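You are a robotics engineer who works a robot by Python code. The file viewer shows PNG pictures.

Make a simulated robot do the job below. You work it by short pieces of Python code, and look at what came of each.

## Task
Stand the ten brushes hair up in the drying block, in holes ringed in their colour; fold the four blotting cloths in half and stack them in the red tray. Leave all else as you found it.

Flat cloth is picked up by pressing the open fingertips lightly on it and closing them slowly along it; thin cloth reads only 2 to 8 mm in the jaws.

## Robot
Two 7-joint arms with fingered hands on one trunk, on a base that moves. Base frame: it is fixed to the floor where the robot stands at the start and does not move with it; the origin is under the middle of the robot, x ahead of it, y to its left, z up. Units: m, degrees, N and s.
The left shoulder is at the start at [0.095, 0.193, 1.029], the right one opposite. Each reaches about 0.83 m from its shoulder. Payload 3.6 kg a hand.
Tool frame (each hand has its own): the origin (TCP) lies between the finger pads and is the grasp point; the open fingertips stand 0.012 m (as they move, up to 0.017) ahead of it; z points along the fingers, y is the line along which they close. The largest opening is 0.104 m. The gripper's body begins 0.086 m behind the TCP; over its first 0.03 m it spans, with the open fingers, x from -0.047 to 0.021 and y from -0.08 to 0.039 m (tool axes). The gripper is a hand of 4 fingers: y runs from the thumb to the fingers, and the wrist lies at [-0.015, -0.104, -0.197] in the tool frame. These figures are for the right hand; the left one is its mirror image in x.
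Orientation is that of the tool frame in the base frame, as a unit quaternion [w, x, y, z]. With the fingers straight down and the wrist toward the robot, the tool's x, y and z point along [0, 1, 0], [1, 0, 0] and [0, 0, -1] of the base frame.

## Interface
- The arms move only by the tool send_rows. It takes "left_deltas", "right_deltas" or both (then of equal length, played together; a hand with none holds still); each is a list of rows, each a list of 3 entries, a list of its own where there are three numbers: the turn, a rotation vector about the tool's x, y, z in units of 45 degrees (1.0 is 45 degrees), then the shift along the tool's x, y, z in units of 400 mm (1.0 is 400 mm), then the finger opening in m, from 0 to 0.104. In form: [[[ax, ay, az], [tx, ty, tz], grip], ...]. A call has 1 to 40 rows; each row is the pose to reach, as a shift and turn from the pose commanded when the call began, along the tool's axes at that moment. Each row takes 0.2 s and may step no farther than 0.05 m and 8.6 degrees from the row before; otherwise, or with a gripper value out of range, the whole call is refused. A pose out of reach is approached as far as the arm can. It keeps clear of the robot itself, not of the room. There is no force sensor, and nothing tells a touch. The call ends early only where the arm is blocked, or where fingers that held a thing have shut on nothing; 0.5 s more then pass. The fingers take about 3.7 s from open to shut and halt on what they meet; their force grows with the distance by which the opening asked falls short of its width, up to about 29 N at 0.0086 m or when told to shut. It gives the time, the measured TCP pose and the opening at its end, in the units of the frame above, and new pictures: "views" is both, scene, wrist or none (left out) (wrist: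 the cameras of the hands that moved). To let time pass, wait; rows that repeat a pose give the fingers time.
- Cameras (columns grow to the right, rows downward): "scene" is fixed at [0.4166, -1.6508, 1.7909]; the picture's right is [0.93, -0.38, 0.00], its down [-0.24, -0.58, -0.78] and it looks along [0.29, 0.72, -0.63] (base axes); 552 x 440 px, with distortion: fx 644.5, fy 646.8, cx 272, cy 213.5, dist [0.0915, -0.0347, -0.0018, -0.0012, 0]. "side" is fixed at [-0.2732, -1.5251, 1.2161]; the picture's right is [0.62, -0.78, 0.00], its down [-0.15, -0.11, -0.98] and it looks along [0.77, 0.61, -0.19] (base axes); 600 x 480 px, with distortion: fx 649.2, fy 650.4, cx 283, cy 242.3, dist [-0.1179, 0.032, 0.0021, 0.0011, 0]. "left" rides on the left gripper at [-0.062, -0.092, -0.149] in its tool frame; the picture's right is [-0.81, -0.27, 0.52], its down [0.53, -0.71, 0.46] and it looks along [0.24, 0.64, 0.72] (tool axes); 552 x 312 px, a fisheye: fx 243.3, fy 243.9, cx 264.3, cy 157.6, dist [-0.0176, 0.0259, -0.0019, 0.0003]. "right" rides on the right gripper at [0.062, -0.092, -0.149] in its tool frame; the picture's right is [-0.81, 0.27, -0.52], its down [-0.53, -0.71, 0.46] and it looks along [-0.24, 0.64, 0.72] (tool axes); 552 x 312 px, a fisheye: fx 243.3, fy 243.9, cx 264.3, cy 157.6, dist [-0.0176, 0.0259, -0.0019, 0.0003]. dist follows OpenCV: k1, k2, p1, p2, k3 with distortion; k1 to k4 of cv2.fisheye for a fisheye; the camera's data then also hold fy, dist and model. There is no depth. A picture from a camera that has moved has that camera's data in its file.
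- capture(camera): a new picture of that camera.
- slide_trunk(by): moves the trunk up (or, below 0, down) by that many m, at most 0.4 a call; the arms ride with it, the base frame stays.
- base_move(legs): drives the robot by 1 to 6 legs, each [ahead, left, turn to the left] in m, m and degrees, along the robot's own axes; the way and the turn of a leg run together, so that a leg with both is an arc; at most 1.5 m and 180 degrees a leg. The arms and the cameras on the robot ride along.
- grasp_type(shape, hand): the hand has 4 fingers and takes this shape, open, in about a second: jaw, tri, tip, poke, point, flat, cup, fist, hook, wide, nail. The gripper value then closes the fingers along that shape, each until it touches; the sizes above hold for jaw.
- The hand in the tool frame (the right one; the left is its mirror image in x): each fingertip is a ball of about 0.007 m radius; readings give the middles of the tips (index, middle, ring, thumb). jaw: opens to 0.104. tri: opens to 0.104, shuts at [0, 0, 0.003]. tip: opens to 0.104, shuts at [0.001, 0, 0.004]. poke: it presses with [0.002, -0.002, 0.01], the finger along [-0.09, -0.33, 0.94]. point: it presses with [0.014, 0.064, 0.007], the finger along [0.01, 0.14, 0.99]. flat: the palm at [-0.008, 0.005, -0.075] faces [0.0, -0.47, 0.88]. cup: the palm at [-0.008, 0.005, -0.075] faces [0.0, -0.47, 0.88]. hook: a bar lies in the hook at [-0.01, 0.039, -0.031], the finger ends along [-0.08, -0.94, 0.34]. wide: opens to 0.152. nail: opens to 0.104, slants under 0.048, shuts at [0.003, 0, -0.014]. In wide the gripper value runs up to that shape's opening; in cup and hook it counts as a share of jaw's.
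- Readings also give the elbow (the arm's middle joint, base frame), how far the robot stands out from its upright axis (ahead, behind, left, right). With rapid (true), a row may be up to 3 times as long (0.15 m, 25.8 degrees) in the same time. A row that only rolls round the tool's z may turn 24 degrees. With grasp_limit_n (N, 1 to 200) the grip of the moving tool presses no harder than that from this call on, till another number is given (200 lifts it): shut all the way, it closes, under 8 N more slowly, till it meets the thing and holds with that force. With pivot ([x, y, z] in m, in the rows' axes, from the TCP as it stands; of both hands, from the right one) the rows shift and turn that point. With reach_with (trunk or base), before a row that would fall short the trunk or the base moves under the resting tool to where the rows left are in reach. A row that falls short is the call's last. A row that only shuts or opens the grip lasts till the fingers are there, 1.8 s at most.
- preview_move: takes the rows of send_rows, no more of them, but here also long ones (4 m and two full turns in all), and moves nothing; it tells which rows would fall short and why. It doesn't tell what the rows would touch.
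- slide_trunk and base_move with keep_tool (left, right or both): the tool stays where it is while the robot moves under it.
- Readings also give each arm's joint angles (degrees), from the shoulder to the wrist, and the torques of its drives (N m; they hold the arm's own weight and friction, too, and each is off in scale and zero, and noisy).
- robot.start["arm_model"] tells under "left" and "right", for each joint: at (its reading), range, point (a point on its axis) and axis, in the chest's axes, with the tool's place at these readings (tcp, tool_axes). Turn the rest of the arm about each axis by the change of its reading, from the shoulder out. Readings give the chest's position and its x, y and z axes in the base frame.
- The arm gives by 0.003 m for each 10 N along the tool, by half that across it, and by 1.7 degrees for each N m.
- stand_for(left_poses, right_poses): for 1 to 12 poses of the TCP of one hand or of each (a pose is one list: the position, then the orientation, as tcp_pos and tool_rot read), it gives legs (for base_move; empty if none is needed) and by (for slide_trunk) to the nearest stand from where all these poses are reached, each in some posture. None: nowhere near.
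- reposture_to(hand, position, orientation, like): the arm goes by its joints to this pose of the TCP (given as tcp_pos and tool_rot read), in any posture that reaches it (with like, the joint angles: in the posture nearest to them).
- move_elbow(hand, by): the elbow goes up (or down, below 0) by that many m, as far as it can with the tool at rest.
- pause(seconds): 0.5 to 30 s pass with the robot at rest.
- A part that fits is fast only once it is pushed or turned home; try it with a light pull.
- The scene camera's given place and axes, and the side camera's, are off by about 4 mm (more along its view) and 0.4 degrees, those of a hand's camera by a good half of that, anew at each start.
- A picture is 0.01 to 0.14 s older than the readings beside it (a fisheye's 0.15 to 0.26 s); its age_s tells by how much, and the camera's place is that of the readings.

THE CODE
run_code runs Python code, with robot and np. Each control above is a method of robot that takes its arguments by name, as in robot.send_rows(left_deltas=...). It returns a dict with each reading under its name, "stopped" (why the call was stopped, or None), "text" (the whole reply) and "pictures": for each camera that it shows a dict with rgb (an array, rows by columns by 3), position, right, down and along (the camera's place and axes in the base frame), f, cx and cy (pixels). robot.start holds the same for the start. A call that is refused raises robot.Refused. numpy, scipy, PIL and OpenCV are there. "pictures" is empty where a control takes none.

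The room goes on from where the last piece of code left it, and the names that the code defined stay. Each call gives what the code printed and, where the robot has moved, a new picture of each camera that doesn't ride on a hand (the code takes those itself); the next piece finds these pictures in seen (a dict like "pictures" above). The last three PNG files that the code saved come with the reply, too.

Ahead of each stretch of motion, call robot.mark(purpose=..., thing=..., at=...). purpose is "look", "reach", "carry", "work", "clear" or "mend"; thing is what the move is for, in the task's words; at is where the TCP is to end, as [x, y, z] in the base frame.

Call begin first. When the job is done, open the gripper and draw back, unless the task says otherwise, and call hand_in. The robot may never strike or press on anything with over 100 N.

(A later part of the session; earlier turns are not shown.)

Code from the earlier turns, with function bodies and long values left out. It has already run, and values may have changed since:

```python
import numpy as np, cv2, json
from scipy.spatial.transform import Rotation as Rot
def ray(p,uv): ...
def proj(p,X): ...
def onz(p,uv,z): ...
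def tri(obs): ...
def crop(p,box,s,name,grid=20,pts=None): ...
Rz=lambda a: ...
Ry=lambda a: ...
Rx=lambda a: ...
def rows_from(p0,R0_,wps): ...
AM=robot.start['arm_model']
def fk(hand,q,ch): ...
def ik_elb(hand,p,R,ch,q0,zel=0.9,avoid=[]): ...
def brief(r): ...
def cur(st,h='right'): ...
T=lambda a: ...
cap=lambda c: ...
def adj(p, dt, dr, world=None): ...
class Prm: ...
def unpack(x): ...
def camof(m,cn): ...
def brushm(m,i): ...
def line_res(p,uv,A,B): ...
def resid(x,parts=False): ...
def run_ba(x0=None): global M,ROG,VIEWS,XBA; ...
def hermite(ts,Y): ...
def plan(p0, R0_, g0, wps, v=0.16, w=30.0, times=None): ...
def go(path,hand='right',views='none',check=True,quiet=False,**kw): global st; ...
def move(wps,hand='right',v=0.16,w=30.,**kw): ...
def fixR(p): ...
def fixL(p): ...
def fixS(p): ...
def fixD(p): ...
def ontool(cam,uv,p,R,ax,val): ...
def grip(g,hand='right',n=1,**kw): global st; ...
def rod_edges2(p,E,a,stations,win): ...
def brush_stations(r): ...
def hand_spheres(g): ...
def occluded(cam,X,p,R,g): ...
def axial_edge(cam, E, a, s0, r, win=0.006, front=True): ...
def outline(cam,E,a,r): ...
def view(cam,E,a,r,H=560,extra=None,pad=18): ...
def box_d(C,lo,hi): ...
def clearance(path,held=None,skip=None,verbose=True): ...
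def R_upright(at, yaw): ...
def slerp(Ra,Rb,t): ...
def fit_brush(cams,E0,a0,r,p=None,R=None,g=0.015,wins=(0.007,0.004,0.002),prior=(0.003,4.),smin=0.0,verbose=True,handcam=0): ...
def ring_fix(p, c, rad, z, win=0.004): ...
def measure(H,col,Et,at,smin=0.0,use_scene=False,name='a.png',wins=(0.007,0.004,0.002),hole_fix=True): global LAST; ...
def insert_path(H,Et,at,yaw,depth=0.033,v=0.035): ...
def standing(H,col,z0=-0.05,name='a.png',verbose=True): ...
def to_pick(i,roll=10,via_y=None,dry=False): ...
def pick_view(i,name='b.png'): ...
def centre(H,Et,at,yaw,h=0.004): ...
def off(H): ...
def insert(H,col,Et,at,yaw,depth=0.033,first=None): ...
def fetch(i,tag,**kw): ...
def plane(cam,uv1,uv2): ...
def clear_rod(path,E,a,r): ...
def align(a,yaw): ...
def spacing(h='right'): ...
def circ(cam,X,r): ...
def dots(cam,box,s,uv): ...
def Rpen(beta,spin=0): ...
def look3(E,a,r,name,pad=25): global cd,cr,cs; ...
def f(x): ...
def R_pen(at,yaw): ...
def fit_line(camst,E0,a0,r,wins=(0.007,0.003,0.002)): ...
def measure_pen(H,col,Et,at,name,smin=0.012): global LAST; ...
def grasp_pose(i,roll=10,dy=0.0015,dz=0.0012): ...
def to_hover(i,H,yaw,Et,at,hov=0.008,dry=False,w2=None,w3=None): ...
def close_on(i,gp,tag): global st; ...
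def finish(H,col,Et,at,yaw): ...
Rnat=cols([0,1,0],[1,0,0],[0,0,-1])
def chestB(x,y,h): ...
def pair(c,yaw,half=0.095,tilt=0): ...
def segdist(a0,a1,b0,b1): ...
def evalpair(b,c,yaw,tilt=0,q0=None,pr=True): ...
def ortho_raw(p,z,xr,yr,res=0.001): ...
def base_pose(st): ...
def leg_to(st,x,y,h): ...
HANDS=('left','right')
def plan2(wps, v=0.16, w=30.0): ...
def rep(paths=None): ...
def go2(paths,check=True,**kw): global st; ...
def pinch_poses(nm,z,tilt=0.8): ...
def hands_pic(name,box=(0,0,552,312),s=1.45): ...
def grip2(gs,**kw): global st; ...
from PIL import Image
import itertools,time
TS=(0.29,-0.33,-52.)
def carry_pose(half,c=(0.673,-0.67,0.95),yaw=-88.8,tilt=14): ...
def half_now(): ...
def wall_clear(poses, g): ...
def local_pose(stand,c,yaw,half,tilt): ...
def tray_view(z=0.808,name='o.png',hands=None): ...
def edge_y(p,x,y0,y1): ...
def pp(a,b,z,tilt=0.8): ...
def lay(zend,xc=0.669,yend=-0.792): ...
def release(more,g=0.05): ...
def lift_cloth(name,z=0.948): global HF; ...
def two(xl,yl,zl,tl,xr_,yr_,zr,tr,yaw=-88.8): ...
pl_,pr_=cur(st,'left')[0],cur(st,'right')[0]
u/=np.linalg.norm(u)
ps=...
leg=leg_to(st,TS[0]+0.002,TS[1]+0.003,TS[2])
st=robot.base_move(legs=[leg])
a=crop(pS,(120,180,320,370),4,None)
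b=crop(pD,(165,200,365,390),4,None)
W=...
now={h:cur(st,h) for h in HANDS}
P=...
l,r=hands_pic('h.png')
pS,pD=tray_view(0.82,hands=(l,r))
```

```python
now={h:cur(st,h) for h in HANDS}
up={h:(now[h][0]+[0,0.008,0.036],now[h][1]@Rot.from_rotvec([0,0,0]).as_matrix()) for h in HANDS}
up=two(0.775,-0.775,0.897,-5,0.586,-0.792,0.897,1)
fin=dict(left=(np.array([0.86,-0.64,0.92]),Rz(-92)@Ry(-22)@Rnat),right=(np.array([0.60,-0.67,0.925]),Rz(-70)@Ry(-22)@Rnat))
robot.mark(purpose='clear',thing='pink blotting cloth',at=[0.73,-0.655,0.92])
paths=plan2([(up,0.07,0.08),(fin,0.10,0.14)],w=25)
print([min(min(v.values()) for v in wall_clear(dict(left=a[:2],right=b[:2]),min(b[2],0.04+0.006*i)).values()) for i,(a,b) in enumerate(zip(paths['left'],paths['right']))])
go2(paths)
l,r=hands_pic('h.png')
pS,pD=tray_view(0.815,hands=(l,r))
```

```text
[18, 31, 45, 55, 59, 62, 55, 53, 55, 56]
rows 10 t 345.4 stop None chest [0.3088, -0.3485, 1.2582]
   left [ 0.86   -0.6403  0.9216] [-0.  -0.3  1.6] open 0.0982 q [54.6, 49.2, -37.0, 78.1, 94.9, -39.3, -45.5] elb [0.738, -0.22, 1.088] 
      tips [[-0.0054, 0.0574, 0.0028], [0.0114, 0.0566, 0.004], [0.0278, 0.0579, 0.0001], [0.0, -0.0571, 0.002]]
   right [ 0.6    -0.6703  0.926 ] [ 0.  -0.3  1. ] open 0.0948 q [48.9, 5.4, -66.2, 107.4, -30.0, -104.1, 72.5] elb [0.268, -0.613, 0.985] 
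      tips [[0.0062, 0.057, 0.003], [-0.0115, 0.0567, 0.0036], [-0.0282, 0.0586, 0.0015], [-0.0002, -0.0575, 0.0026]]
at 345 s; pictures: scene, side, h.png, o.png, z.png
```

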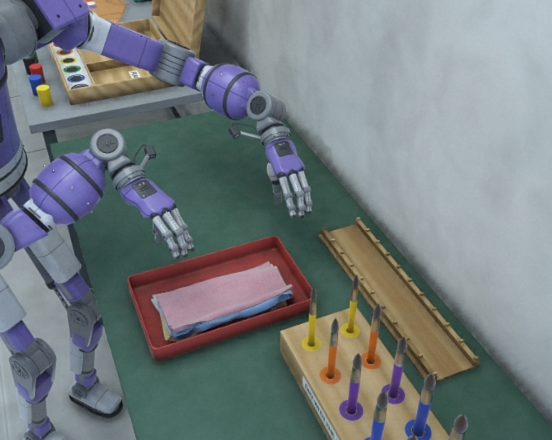

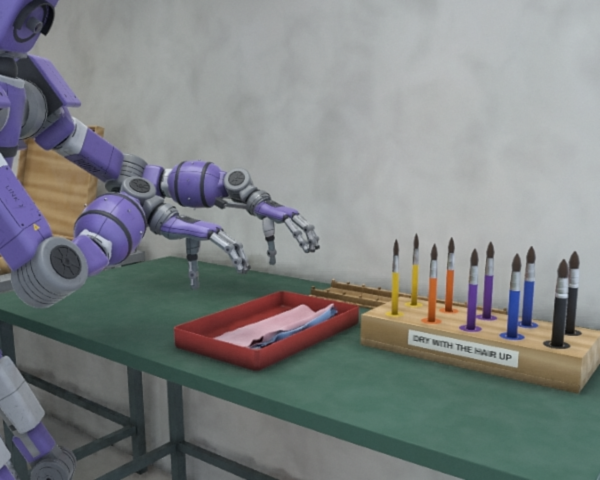

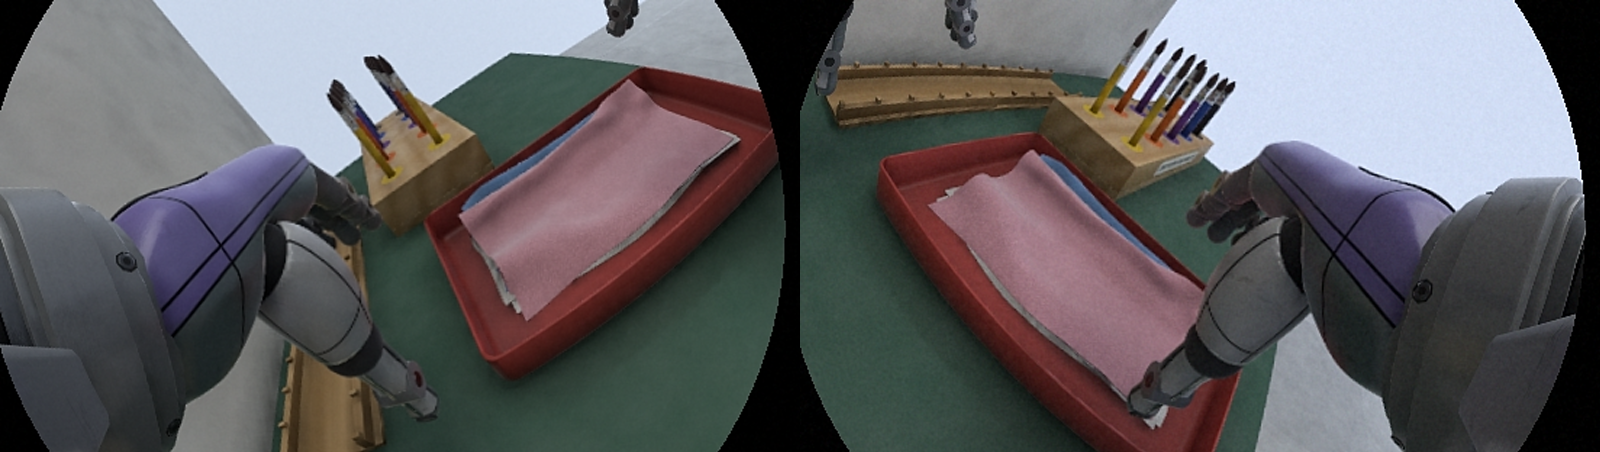

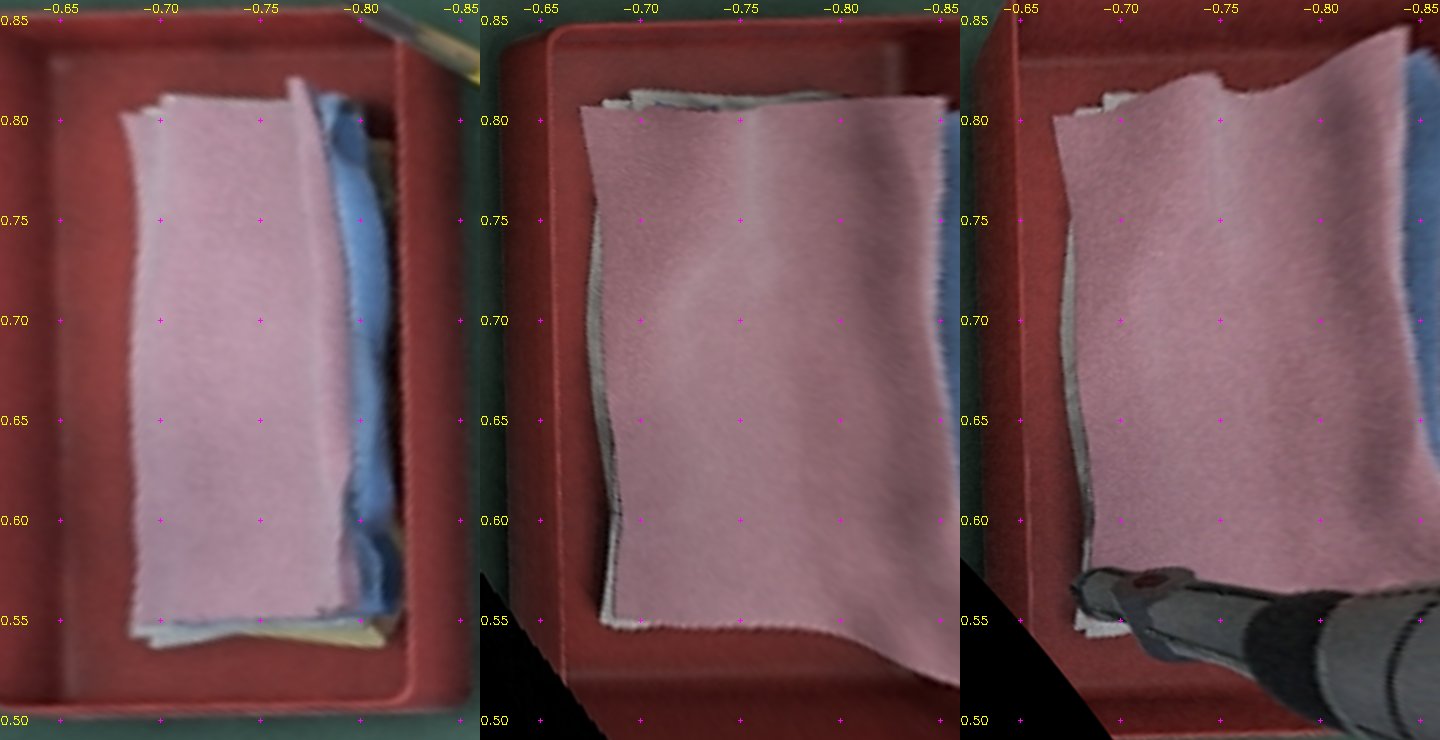

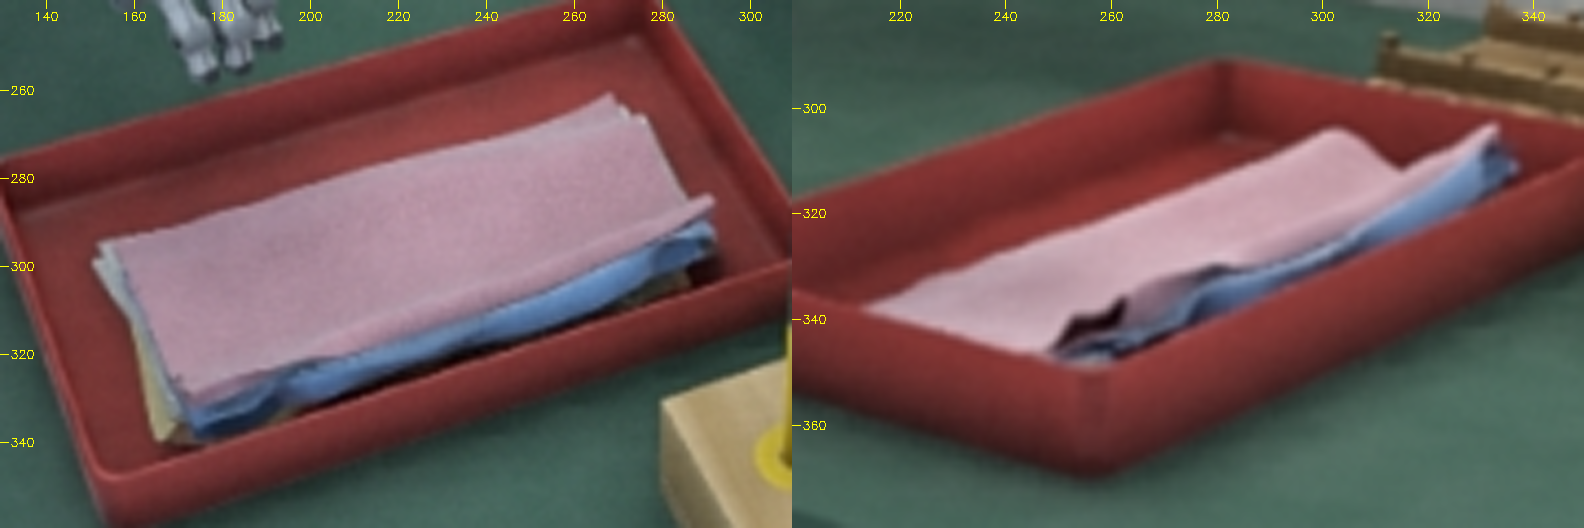

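```python
L_,R_=fixL(l),fixR(r)
Image.fromarray(np.hstack([crop(L_,(300,130,410,235),7,None),crop(R_,(75,85,185,190),7,None)])).save('z.png')
print(tri([(R_,(178/1.45,174.5/1.45)),(pD,(302.5,304))]), L_['position'])
q0_=st['left_joint angles']; ch=chestB(0.293,-0.33,-51.8)
for p,yaw,tl in [((0.90,-0.70,0.89),-125,25),((0.92,-0.68,0.89),-115,25),((0.93,-0.68,0.90),-100,30),((0.90,-0.68,0.885),-135,30)]:
    R=Rz(yaw)@Ry(-tl)@Rnat; o=ik_elb('left',np.array(p),R,ch,q0_,zel=0.96); cam=np.array(p)+R@np.array([-0.062,-0.092,-0.149])
    v=R.T@(np.array([0.81,-0.735,0.825])-cam); v/=np.linalg.norm(v)
    print(p,yaw,tl,np.round(o[0]),round(o[1],3),round(o[3]),'cam',cam,'r,d,a',v@[-0.81,-0.27,0.52],v@[0.53,-0.71,0.46],v@[0.24,0.64,0.72])
```

```text
(array([ 0.8049, -0.7213,  0.8321]), [array([-0.1,  0.4]), array([ 0.1, -0.2])]) [ 0.8033 -0.5014  1.0257]
(0.9, -0.7, 0.89) -125 25 [  84.   24.  -50.   11.  120.  -77. -106.] 0.07 9 cam [ 0.9332 -0.5446  0.9862] r,d,a 0.29444869614837577 0.06538453138454194 0.9488842696392286
(0.92, -0.68, 0.89) -115 25 [  83.   27.  -48.   11.  121.  -72. -103.] 0.046 9 cam [ 0.9257 -0.5212  0.9862] r,d,a 0.34281334149966625 -0.003762733304866362 0.9349885603600482
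(0.93, -0.68, 0.9) -100 30 [  80.   27.  -37.   12.  120.  -63. -100.] 0.007 10 cam [ 0.8957 -0.5174  0.983 ] r,d,a 0.4827795390462886 0.021767879191197922 0.8726158555526898
(0.9, -0.68, 0.885) -135 30 [  83.   26.  -48.   11.  121.  -86. -112.] 0.102 9 cam [ 0.9652 -0.5271  0.968 ] r,d,a 0.20346538289111366 0.09690087736364669 0.969057197443061
at 345 s; pictures: z.png
```

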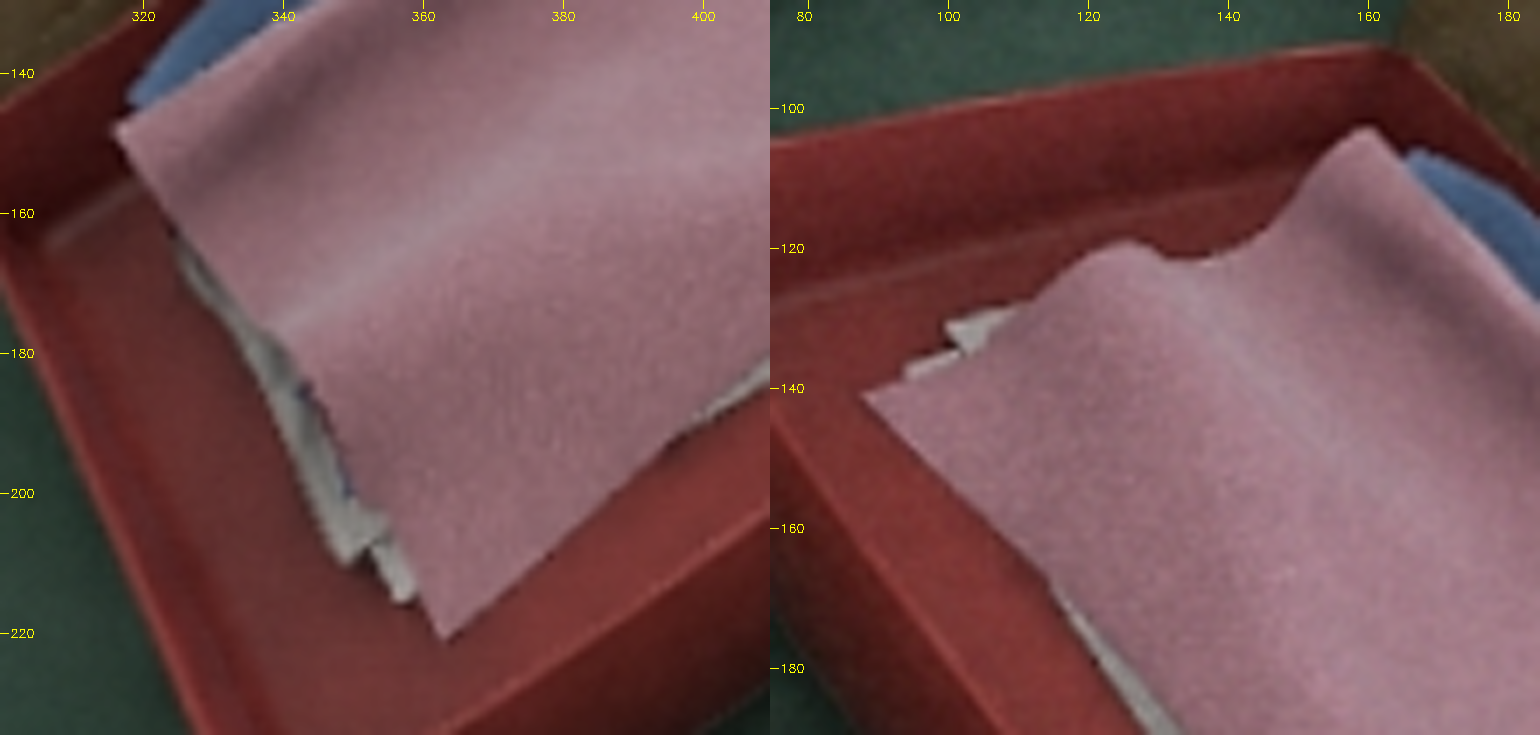

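```python
T=np.array([0.805,-0.722,0.822]); res=[]
for x,y,yaw,tl,roll in itertools.product([0.95,0.99],[-0.56,-0.62,-0.68],[-95,-80,-65],[25,40],[0,-30]):
    p=np.array([x,y,0.89]); R=Rz(yaw)@Ry(-tl)@Rx(roll)@Rnat; cam=p+R@np.array([-0.062,-0.092,-0.149])
    v=R.T@(T-cam); D=np.linalg.norm(v); v/=D; rr,dd,aa=v@[-0.81,-0.27,0.52],v@[0.53,-0.71,0.46],v@[0.24,0.64,0.72]
    if aa<0.55 or abs(np.degrees(np.arctan2(dd,aa)))>36: continue
    el=np.degrees(np.arctan2(cam[2]-T[2],cam[0]-T[0]))
    if el>52: continue
    o=ik_elb('left',p,R,ch,q0_,zel=0.96)
    if o[1]<0.002: res.append((round(el),round(D,2),(x,y,yaw,tl,roll),np.round(o[0]),round(o[3]),cam,np.round([rr,dd,aa],2)))
for r_ in sorted(res,key=lambda a:a[0])[:14]: print(r_)
```

```text
(52, np.float64(0.37), (0.95, -0.56, -95, 40, 0), array([  55.,   40.,  -15.,   35.,  125.,  -67., -101.]), 33, array([ 0.9027, -0.389 ,  0.945 ]), array([ 0.46, -0.06,  0.88]))
(52, np.float64(0.31), (0.95, -0.62, -95, 40, 0), array([  70.,   33.,  -24.,   15.,  127.,  -68., -108.]), 13, array([ 0.9027, -0.449 ,  0.945 ]), array([ 0.53, -0.03,  0.85]))
at 345 s; pictures: none, as the robot has not moved
```

```python
from scipy.optimize import minimize
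rg=np.array(AM['left']['range']); SpL=hand_spheres(0.1).copy(); SpL[:,0]*=-1
def score(q,pr=False):
    P,R,pts,ax=fk('left',q,ch); cam=P+R@np.array([-0.062,-0.092,-0.149]); w=cam-T; D=np.linalg.norm(w)
    v=R.T@(-w/D); rr,dd,aa=v@[-0.81,-0.27,0.52],v@[0.53,-0.71,0.46],v@[0.24,0.64,0.72]
    C=P+SpL[:,:3]@R.T; rad=SpL[:,3]
    cl=min((C[:,2]-rad-0.80).min(),(1.112-C[:,0]-rad).min(),(box_d(C,[0.94,-1.1,0.7],[1.07,-0.61,0.835])-rad).min(),(box_d(C,[0.5,-0.85,0.7],[0.845,-0.635,0.85])-rad).min())
    el=np.degrees(np.arctan2(w[2],w[0])); mg=np.minimum(q-rg[:,0],rg[:,1]-q).min()
    ax_=np.degrees(np.arctan2(rr,aa)); ay=np.degrees(np.arctan2(dd,aa))
    c=el/10-3*w[0]/D+4*D+300*max(0,0.035-cl)+0.2*max(0,12-mg)+0.1*max(0,ax_-45)+0.1*max(0,15-ax_)+0.1*max(0,abs(ay)-22)+0.003*np.linalg.norm(q-q0_)
    if pr: print(np.round(q),'P',P,'cam',cam,'el',round(el),'face',round(np.degrees(np.arcsin(w[0]/D))),'D',round(D,2),'cl',round(cl,3),'ang',round(ax_),round(ay),'turn',round(np.degrees(Rot.from_matrix(cur(st,'left')[1].T@R).magnitude())))
    return c
for qs in [q0_,[70,33,-24,15,127,-68,-108]]:
    s=minimize(score,np.array(qs,float),method='Nelder-Mead',options=dict(maxfev=3000,xatol=0.2,fatol=1e-3,initial_simplex=np.vstack([qs,np.array(qs)+10*np.eye(7)])))
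    print(round(s.fun,2),end=' '); score(s.x,True); qbest=s.x if qs is q0_ or s.fun<fb else qbest; fb=s.fun if qs is q0_ else min(fb,s.fun)
```

```text
5.16 [  68.   40.  -46.   30.  152.  -45. -118.] P [ 1.0069 -0.6172  0.8971] cam [ 0.9164 -0.461   0.9411] el 47 face 21 D 0.31 cl 0.036 ang 44 -22 turn 22
2.18 [  61.   29.   25.   16.   96.  -79. -160.] P [ 0.972  -0.5763  0.8762] cam [ 0.9214 -0.3994  0.8502] el 14 face 20 D 0.34 cl 0.035 ang 22 -22 turn 53
at 345 s; pictures: none, as the robot has not moved
```

```python
P_,R1_,_,_=fk('left',np.array([68,40,-46,30,152,-45,-118.]),ch)
P_=P_+[-0.006,0.004,0.004]
ps=dict(left=(P_,R1_),right=cur(st,'right'))
paths=plan2([(ps,0.10,0.14)],w=25)
pv=robot.preview_move(left_deltas=rows_from(*cur(st,'left'),paths['left'])); print(pv['text'][:500])
assert 'every row is in reach' in pv['text']
robot.mark(purpose='look',thing='pink blotting cloth',at=[float(v) for v in P_])
st=robot.send_rows(left_deltas=rows_from(*cur(st,'left'),paths['left']),views='none'); rep()
l=cap('left'); L_=fixL(l); u=proj(L_,T)[0]; print(u,L_['position'])
x0=int(np.clip(u[0]-60,0,432)); y0=int(np.clip(u[1]-45,0,222))
crop(L_,(x0,y0,x0+120,y0+90),10,'z.png'); crop(L_,(0,0,552,312),2,'h.png',grid=0);
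```

```text
every row is in reach
left fingertips at the last pose, as now bent (base frame): [[0.989, -0.669, 0.936], [1.005, -0.668, 0.939], [1.021, -0.665, 0.947], [1.003, -0.577, 0.868]]
t 347.2 stop None chest [0.3088, -0.3486, 1.2582]
   left [ 0.9978 -0.6221  0.9051]  open 0.0982 q [60.0, 34.3, -12.2, 35.8, 115.7, -49.4, -107.0] elb [0.725, -0.29, 1.072] 
      tips [[-0.0054, 0.0574, 0.0028], [0.0114, 0.0566, 0.004], [0.0278, 0.0579, 0.0001], [0.0, -0.0571, 0.002]]
   right [ 0.6    -0.6705  0.9258]  open 0.0948 q [48.9, 5.3, -66.2, 107.3, -30.1, -104.2, 72.5] elb [0.268, -0.613, 0.985] 
      tips [[0.0062, 0.057, 0.003], [-0.0115, 0.0567, 0.0036], [-0.0282, 0.0586, 0.0015], [-0.0002, -0.0575, 0.0026]]
[449.0484  91.5394] [ 0.9092 -0.4682  0.9477]
at 347 s; pictures: scene, side, z.png, h.png
```

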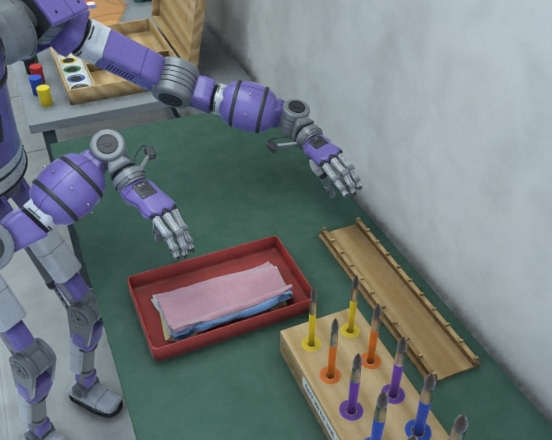

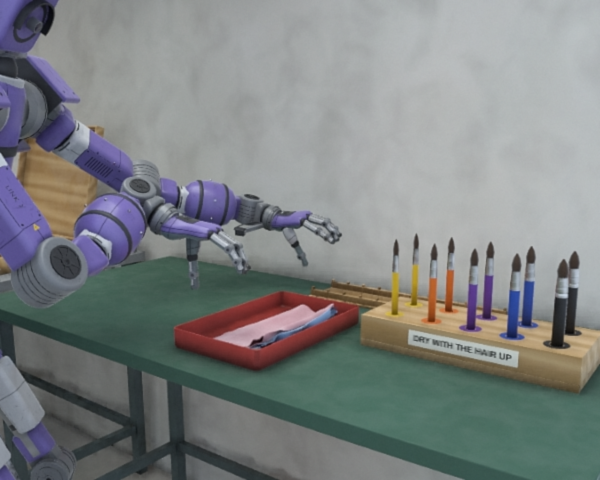

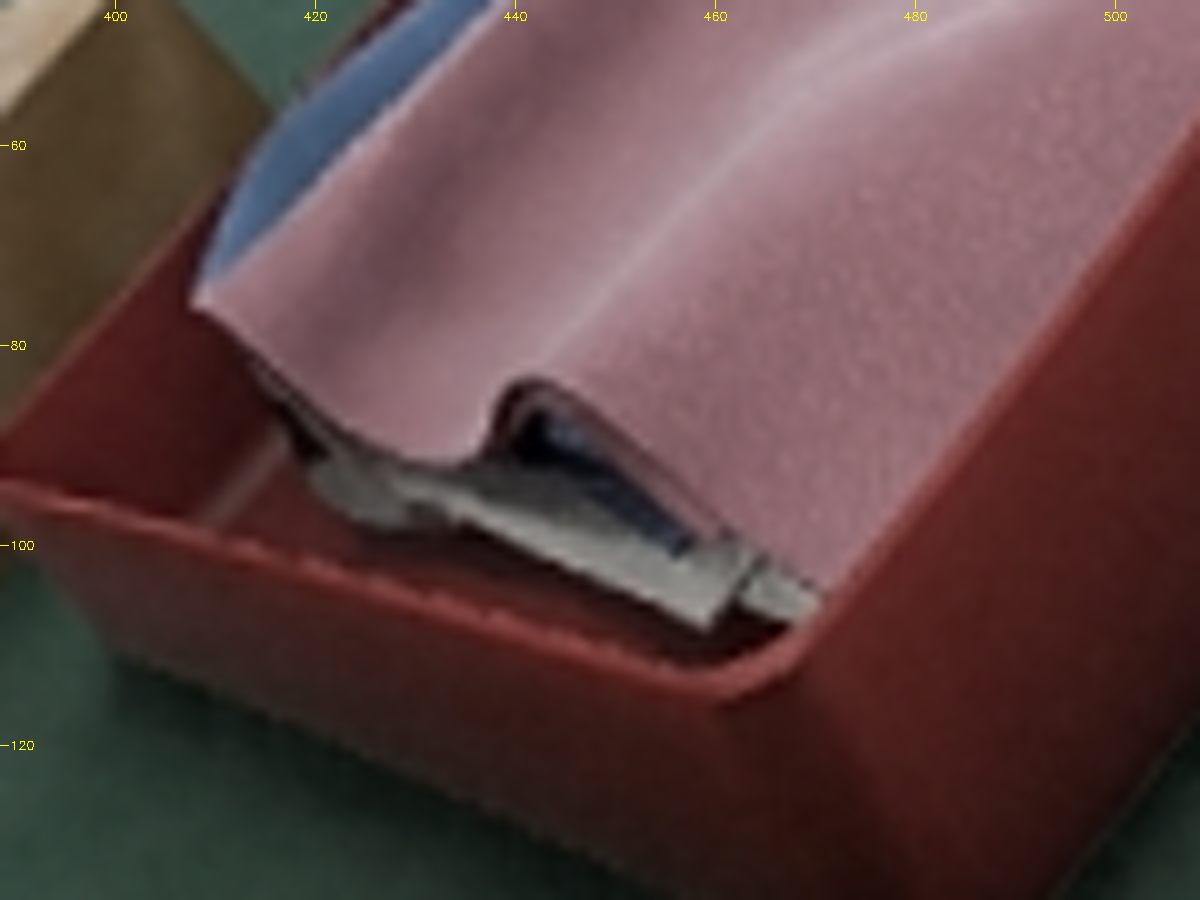

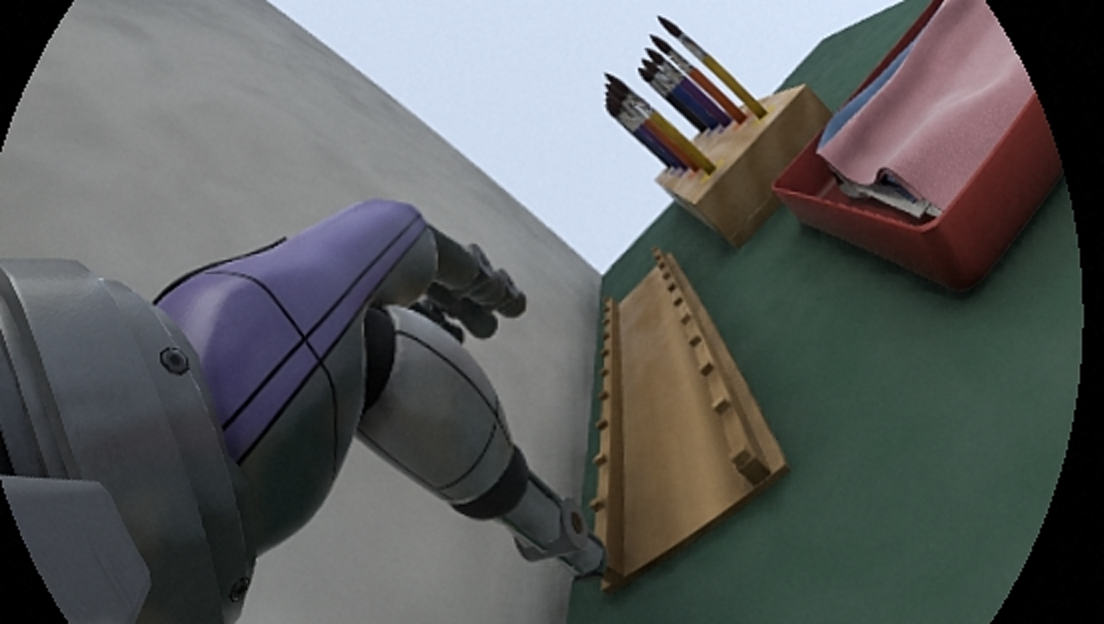

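```python
ims=[cap('left')['rgb'].astype(float) for _ in range(6)]; m=np.mean(ims,0)
g=np.clip(255*(m/150)**0.6,0,255).astype(np.uint8)
crop(g,(410,70,480,115),18,'z.png',grid=10)
for nm,uv in [('pink bottom corner',(460,98.5)),('blue corner',(457,100.5)),('blue raised end',(452,94.5)),('blue raised top',(444,88)),('arch top',(441,83.5)),('arch foot',(436,91)),('white top corner',(459,108)),('fold end',(408,75))]:
    d=ray(L_,uv)[0]; o=L_['position']; print(nm,[np.round(o+d*(x-o[0])/d[0],3) for x in (0.806,0.80)])
```

```text
pink bottom corner [array([ 0.806, -0.704,  0.815]), array([ 0.8  , -0.718,  0.808])]
blue corner [array([ 0.806, -0.715,  0.81 ]), array([ 0.8  , -0.729,  0.802])]
blue raised end [array([ 0.806, -0.717,  0.819]), array([ 0.8  , -0.732,  0.812])]
blue raised top [array([ 0.806, -0.726,  0.828]), array([ 0.8  , -0.741,  0.821])]
arch top [array([ 0.806, -0.725,  0.835]), array([ 0.8  , -0.74 ,  0.828])]
arch foot [array([ 0.806, -0.755,  0.82 ]), array([ 0.8  , -0.772,  0.812])]
white top corner [array([ 0.806, -0.723,  0.797]), array([ 0.8  , -0.738,  0.789])]
fold end [array([ 0.806, -0.809,  0.845]), array([ 0.8  , -0.828,  0.839])]
at 347 s; pictures: z.png
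```

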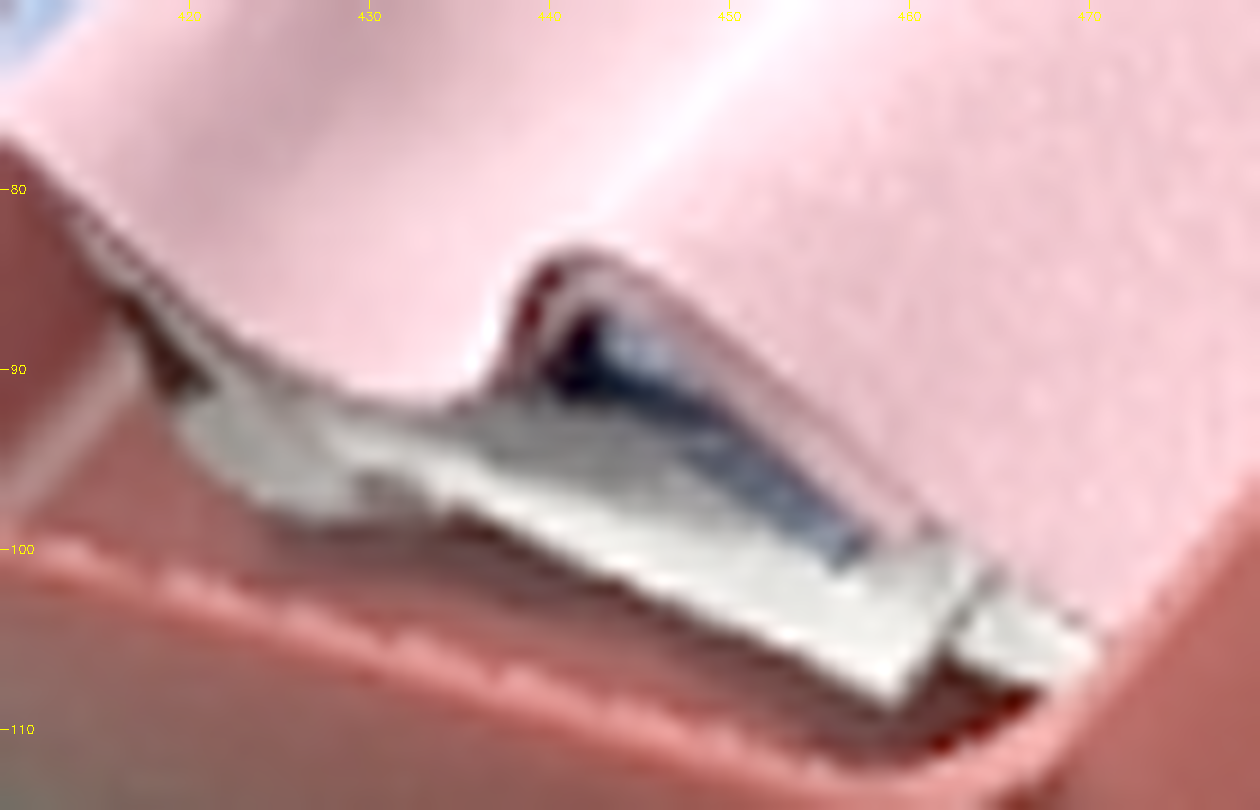

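```python
pS=fixS(cap('scene')); pD=fixD(cap('side')); r=cap('right'); R_=fixR(r)
for nm,obs in [('pink top far corner',[(pS,(268.5,260.8)),(R_,(88,141))]),('pink fold far end',[(pS,(291,284)),(pD,(332.5,303.3)),(R_,(160,103))]),('pink fold near end',[(pS,(171.5,325.5)),(pD,(262,336))]),('pink top near corner',[(pS,(155,294.5)),(pD,(216,337.5))])]:
    print(nm,tri(obs))
for z in (0.812,0.815): print(onz(L_,(458.5,99.3),z))
ms=np.mean([cap('scene')['rgb'].astype(float) for _ in range(4)],0).astype(np.uint8); md=np.mean([cap('side')['rgb'].astype(float) for _ in range(4)],0).astype(np.uint8)
Image.fromarray(np.hstack([crop(ms,(140,280,210,350),11,None,grid=10),crop(md,(205,295,275,365),11,None,grid=10)])).save('z.png')
crop(R_,(60,80,300,312),4.5,'h.png');
```

```text
pink top far corner (array([ 0.8075, -0.6726,  0.807 ]), [array([ 0.2, -0.3]), array([0.3, 0.5])])
pink fold far end (array([ 0.8094, -0.7945,  0.8462]), [array([0.8, 0.2]), array([-0.5, -0.6]), array([0.3, 0.9])])
pink fold near end (array([ 0.5537, -0.8157,  0.8486]), [array([1.1, 1.5]), array([-1.6, -1.2])])
pink top near corner (array([ 0.5483, -0.7047,  0.8254]), [array([1.7, 2.3]), array([-2.4, -2. ])])
[[ 0.8051 -0.7115  0.812 ]]
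[[ 0.8074 -0.7061  0.815 ]]
at 347 s; pictures: z.png, h.png
```

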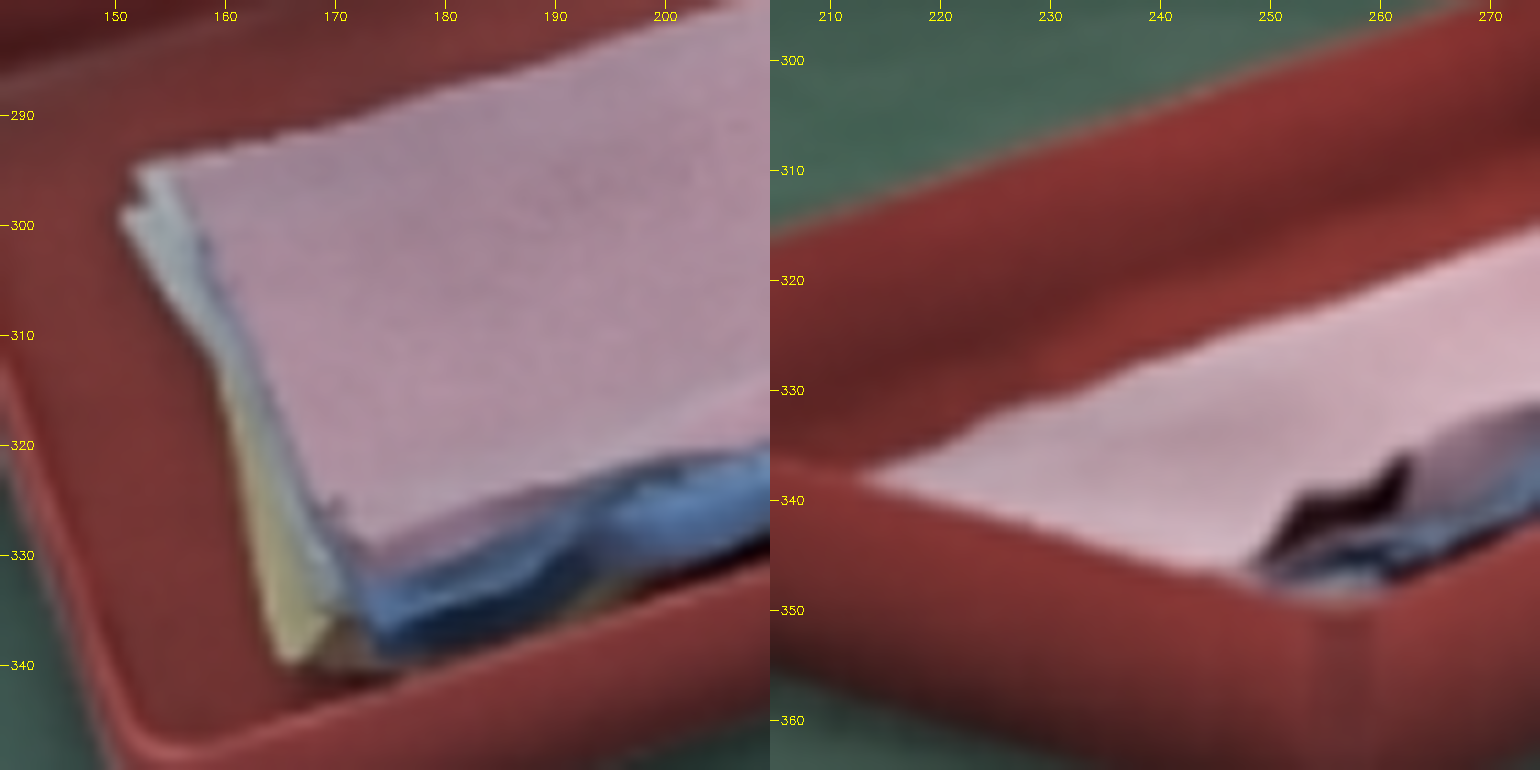

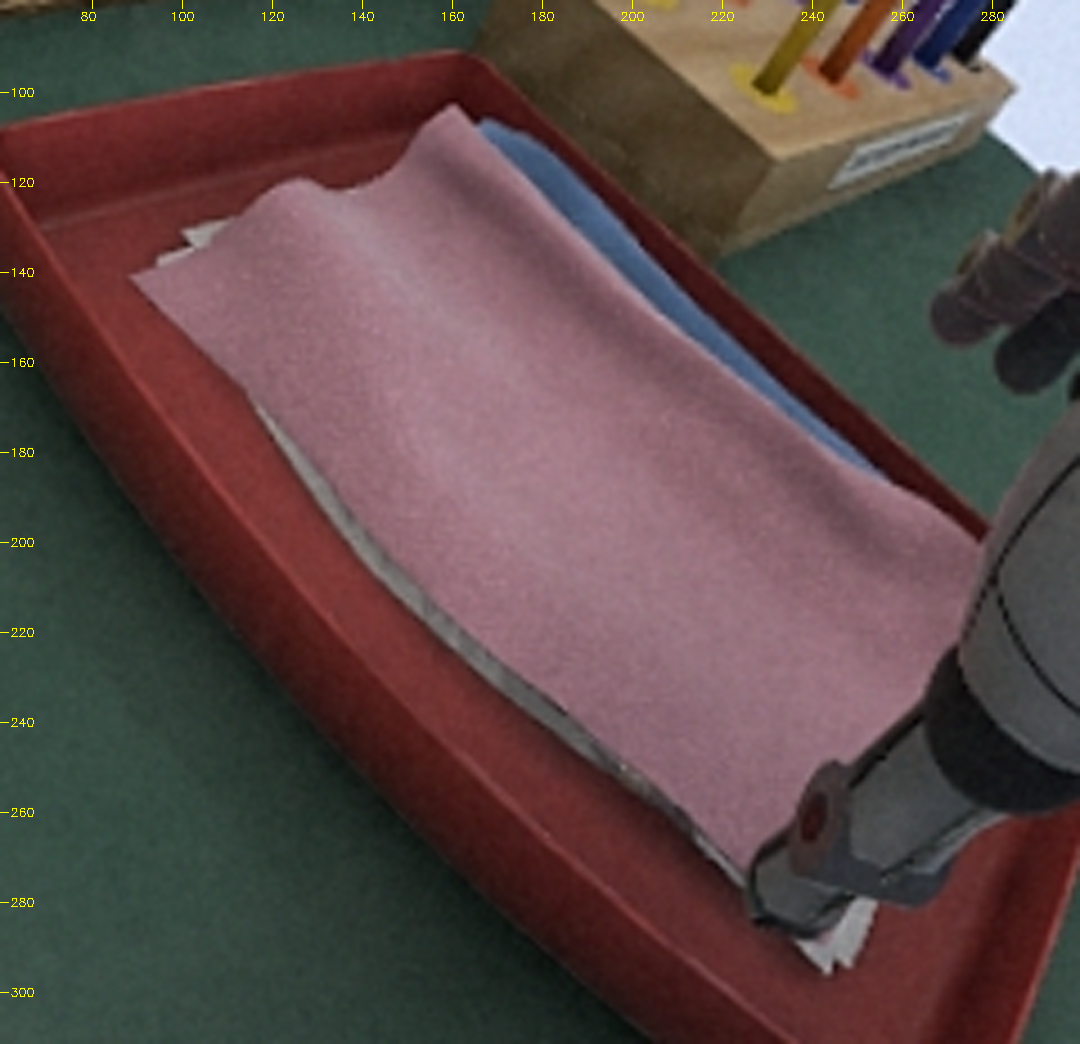

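```python
fin=dict(left=(np.array([0.76,-0.47,0.99]),Rz(-62)@Ry(-30)@Rnat),right=(np.array([0.50,-0.67,0.99]),Rz(-52)@Ry(-30)@Rnat))
robot.mark(purpose='clear',thing='blotting cloths',at=[0.63,-0.57,0.99])
go2(plan2([(fin,0.104,0.17)],w=28))
s1=cap('scene'); d1=cap('side')
Image.fromarray(np.hstack([cv2.resize(robot.start['pictures']['scene']['rgb'],None,fx=1.45,fy=1.45,interpolation=cv2.INTER_CUBIC),cv2.resize(s1['rgb'],None,fx=1.45,fy=1.45,interpolation=cv2.INTER_CUBIC)])).save('a.png')
crop(d1,(160,215,600,400),3.5,'b.png',grid=0)
crop(s1,(115,210,500,440),4,'c.png',grid=0);
```

```text
rows 11 t 350.1 stop None chest [0.3086, -0.3484, 1.2585]
   left [ 0.7597 -0.4697  0.9905] [-0.3  0.3  0.5] open 0.103 q [47.0, 96.7, -68.7, 140.2, 151.0, 39.0, -70.8] elb [0.721, -0.055, 1.265] 
      tips [[-0.0054, 0.0574, 0.0028], [0.011, 0.059, 0.0049], [0.0279, 0.0607, -0.0009], [0.0002, -0.059, 0.0022]]
   right [ 0.4996 -0.67    0.9904] [-0.4  0.   0.4] open 0.1036 q [45.0, 31.1, -68.6, 141.7, -28.8, -97.6, 65.4] elb [0.141, -0.671, 1.003] 
      tips [[0.0061, 0.0596, 0.003], [-0.0108, 0.0588, 0.0036], [-0.0278, 0.0605, 0.001], [-0.0001, -0.06, 0.0019]]
at 350 s; pictures: scene, side, a.png, b.png, c.png
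```

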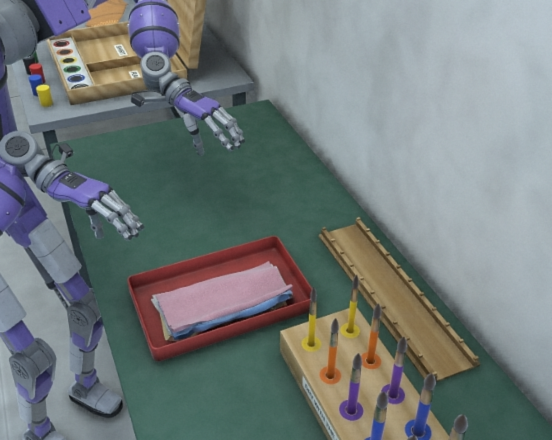

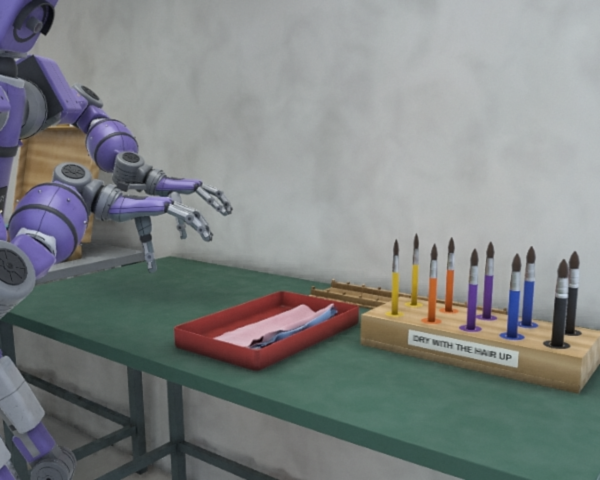

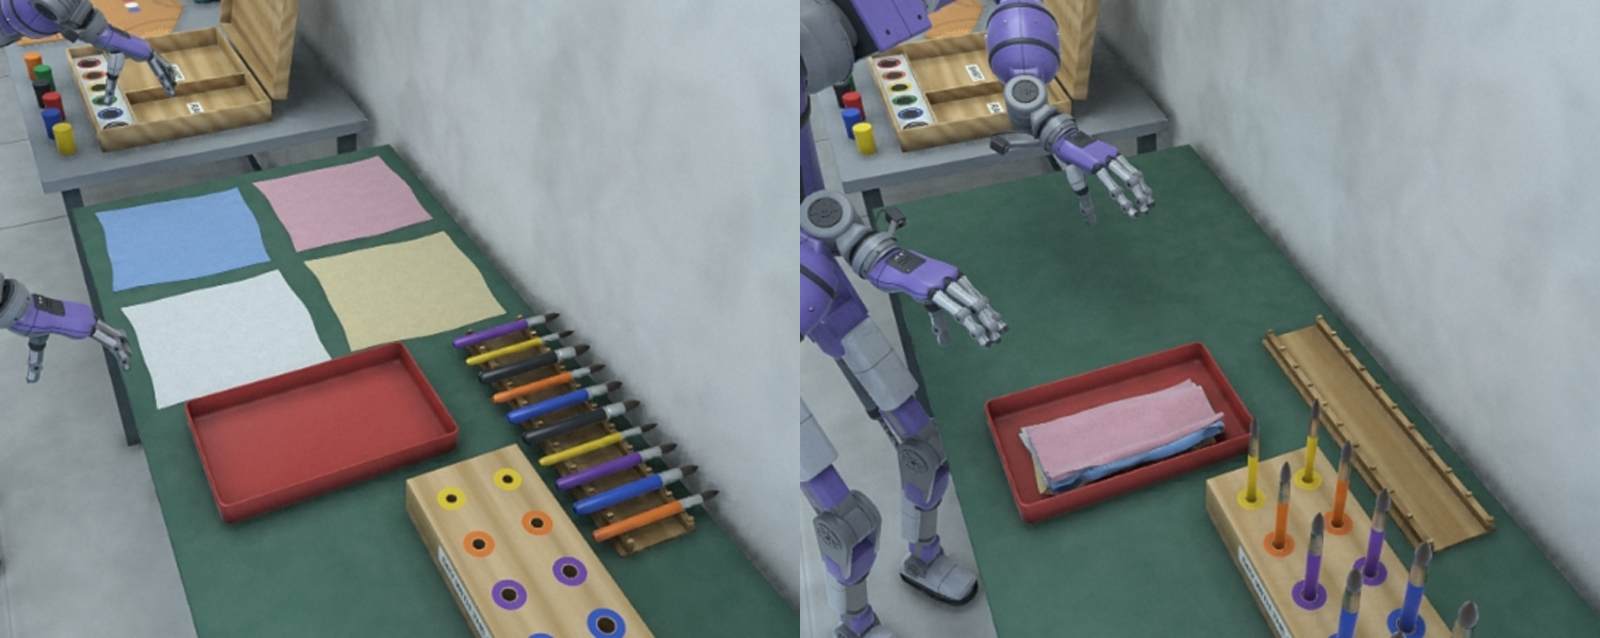

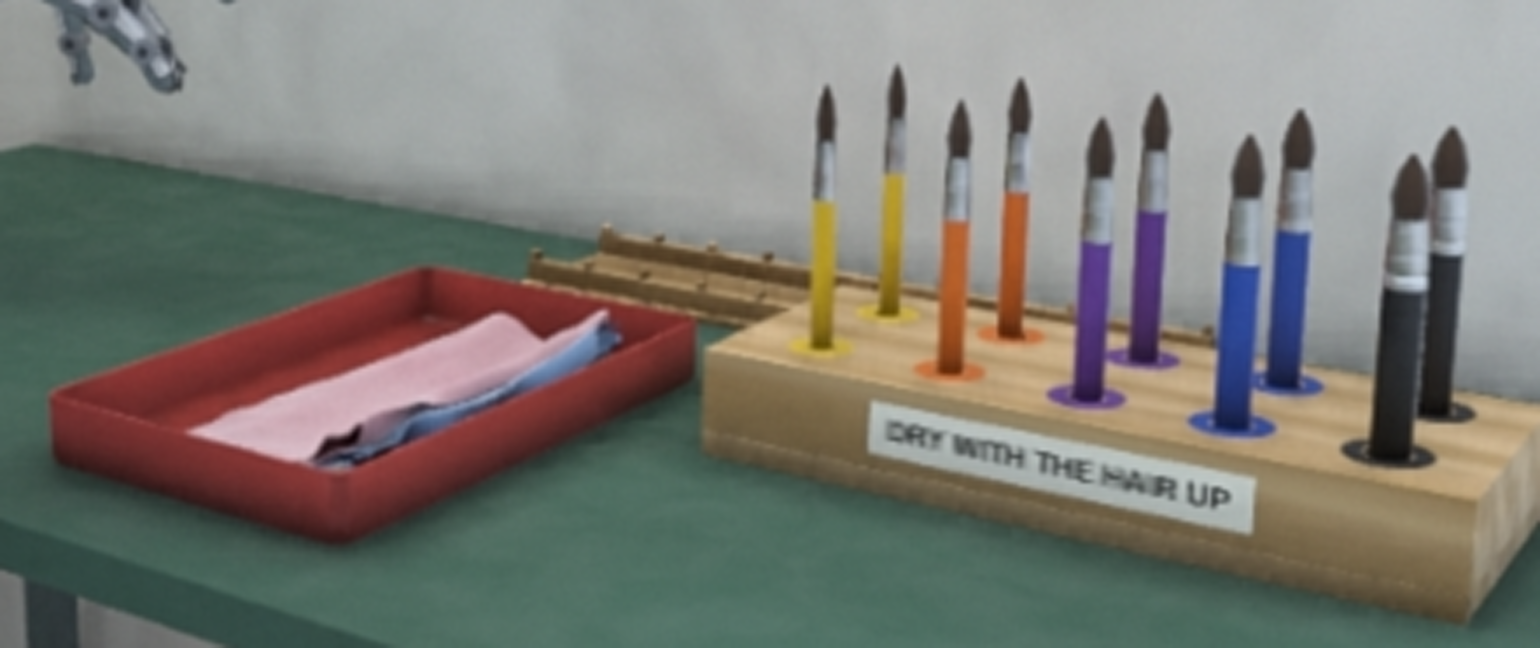

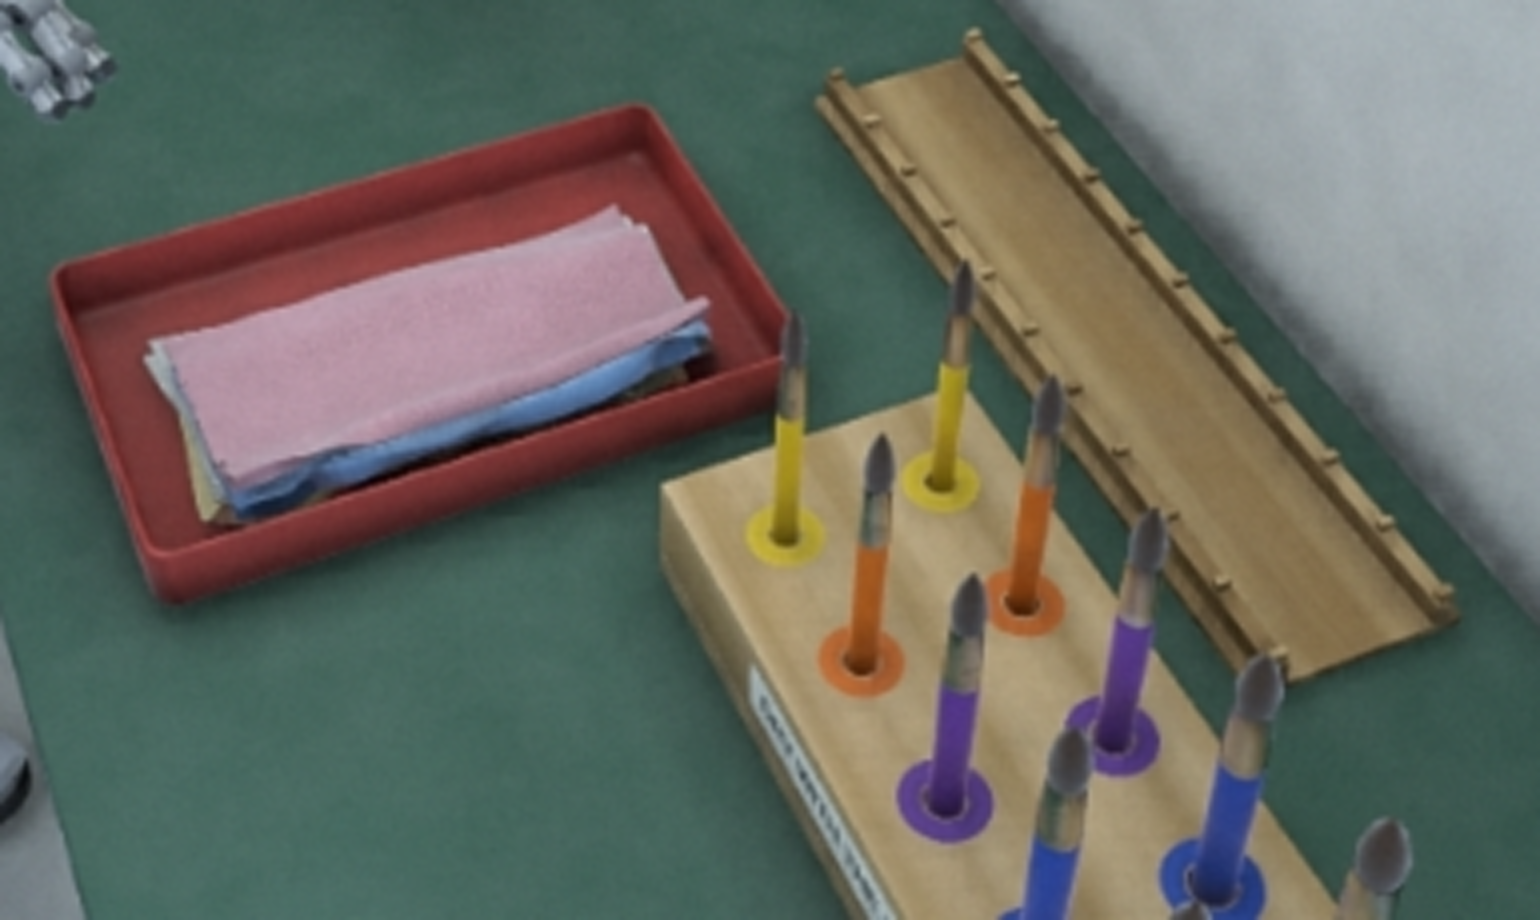

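Request:
hand_in()

```text
Handed in.
```

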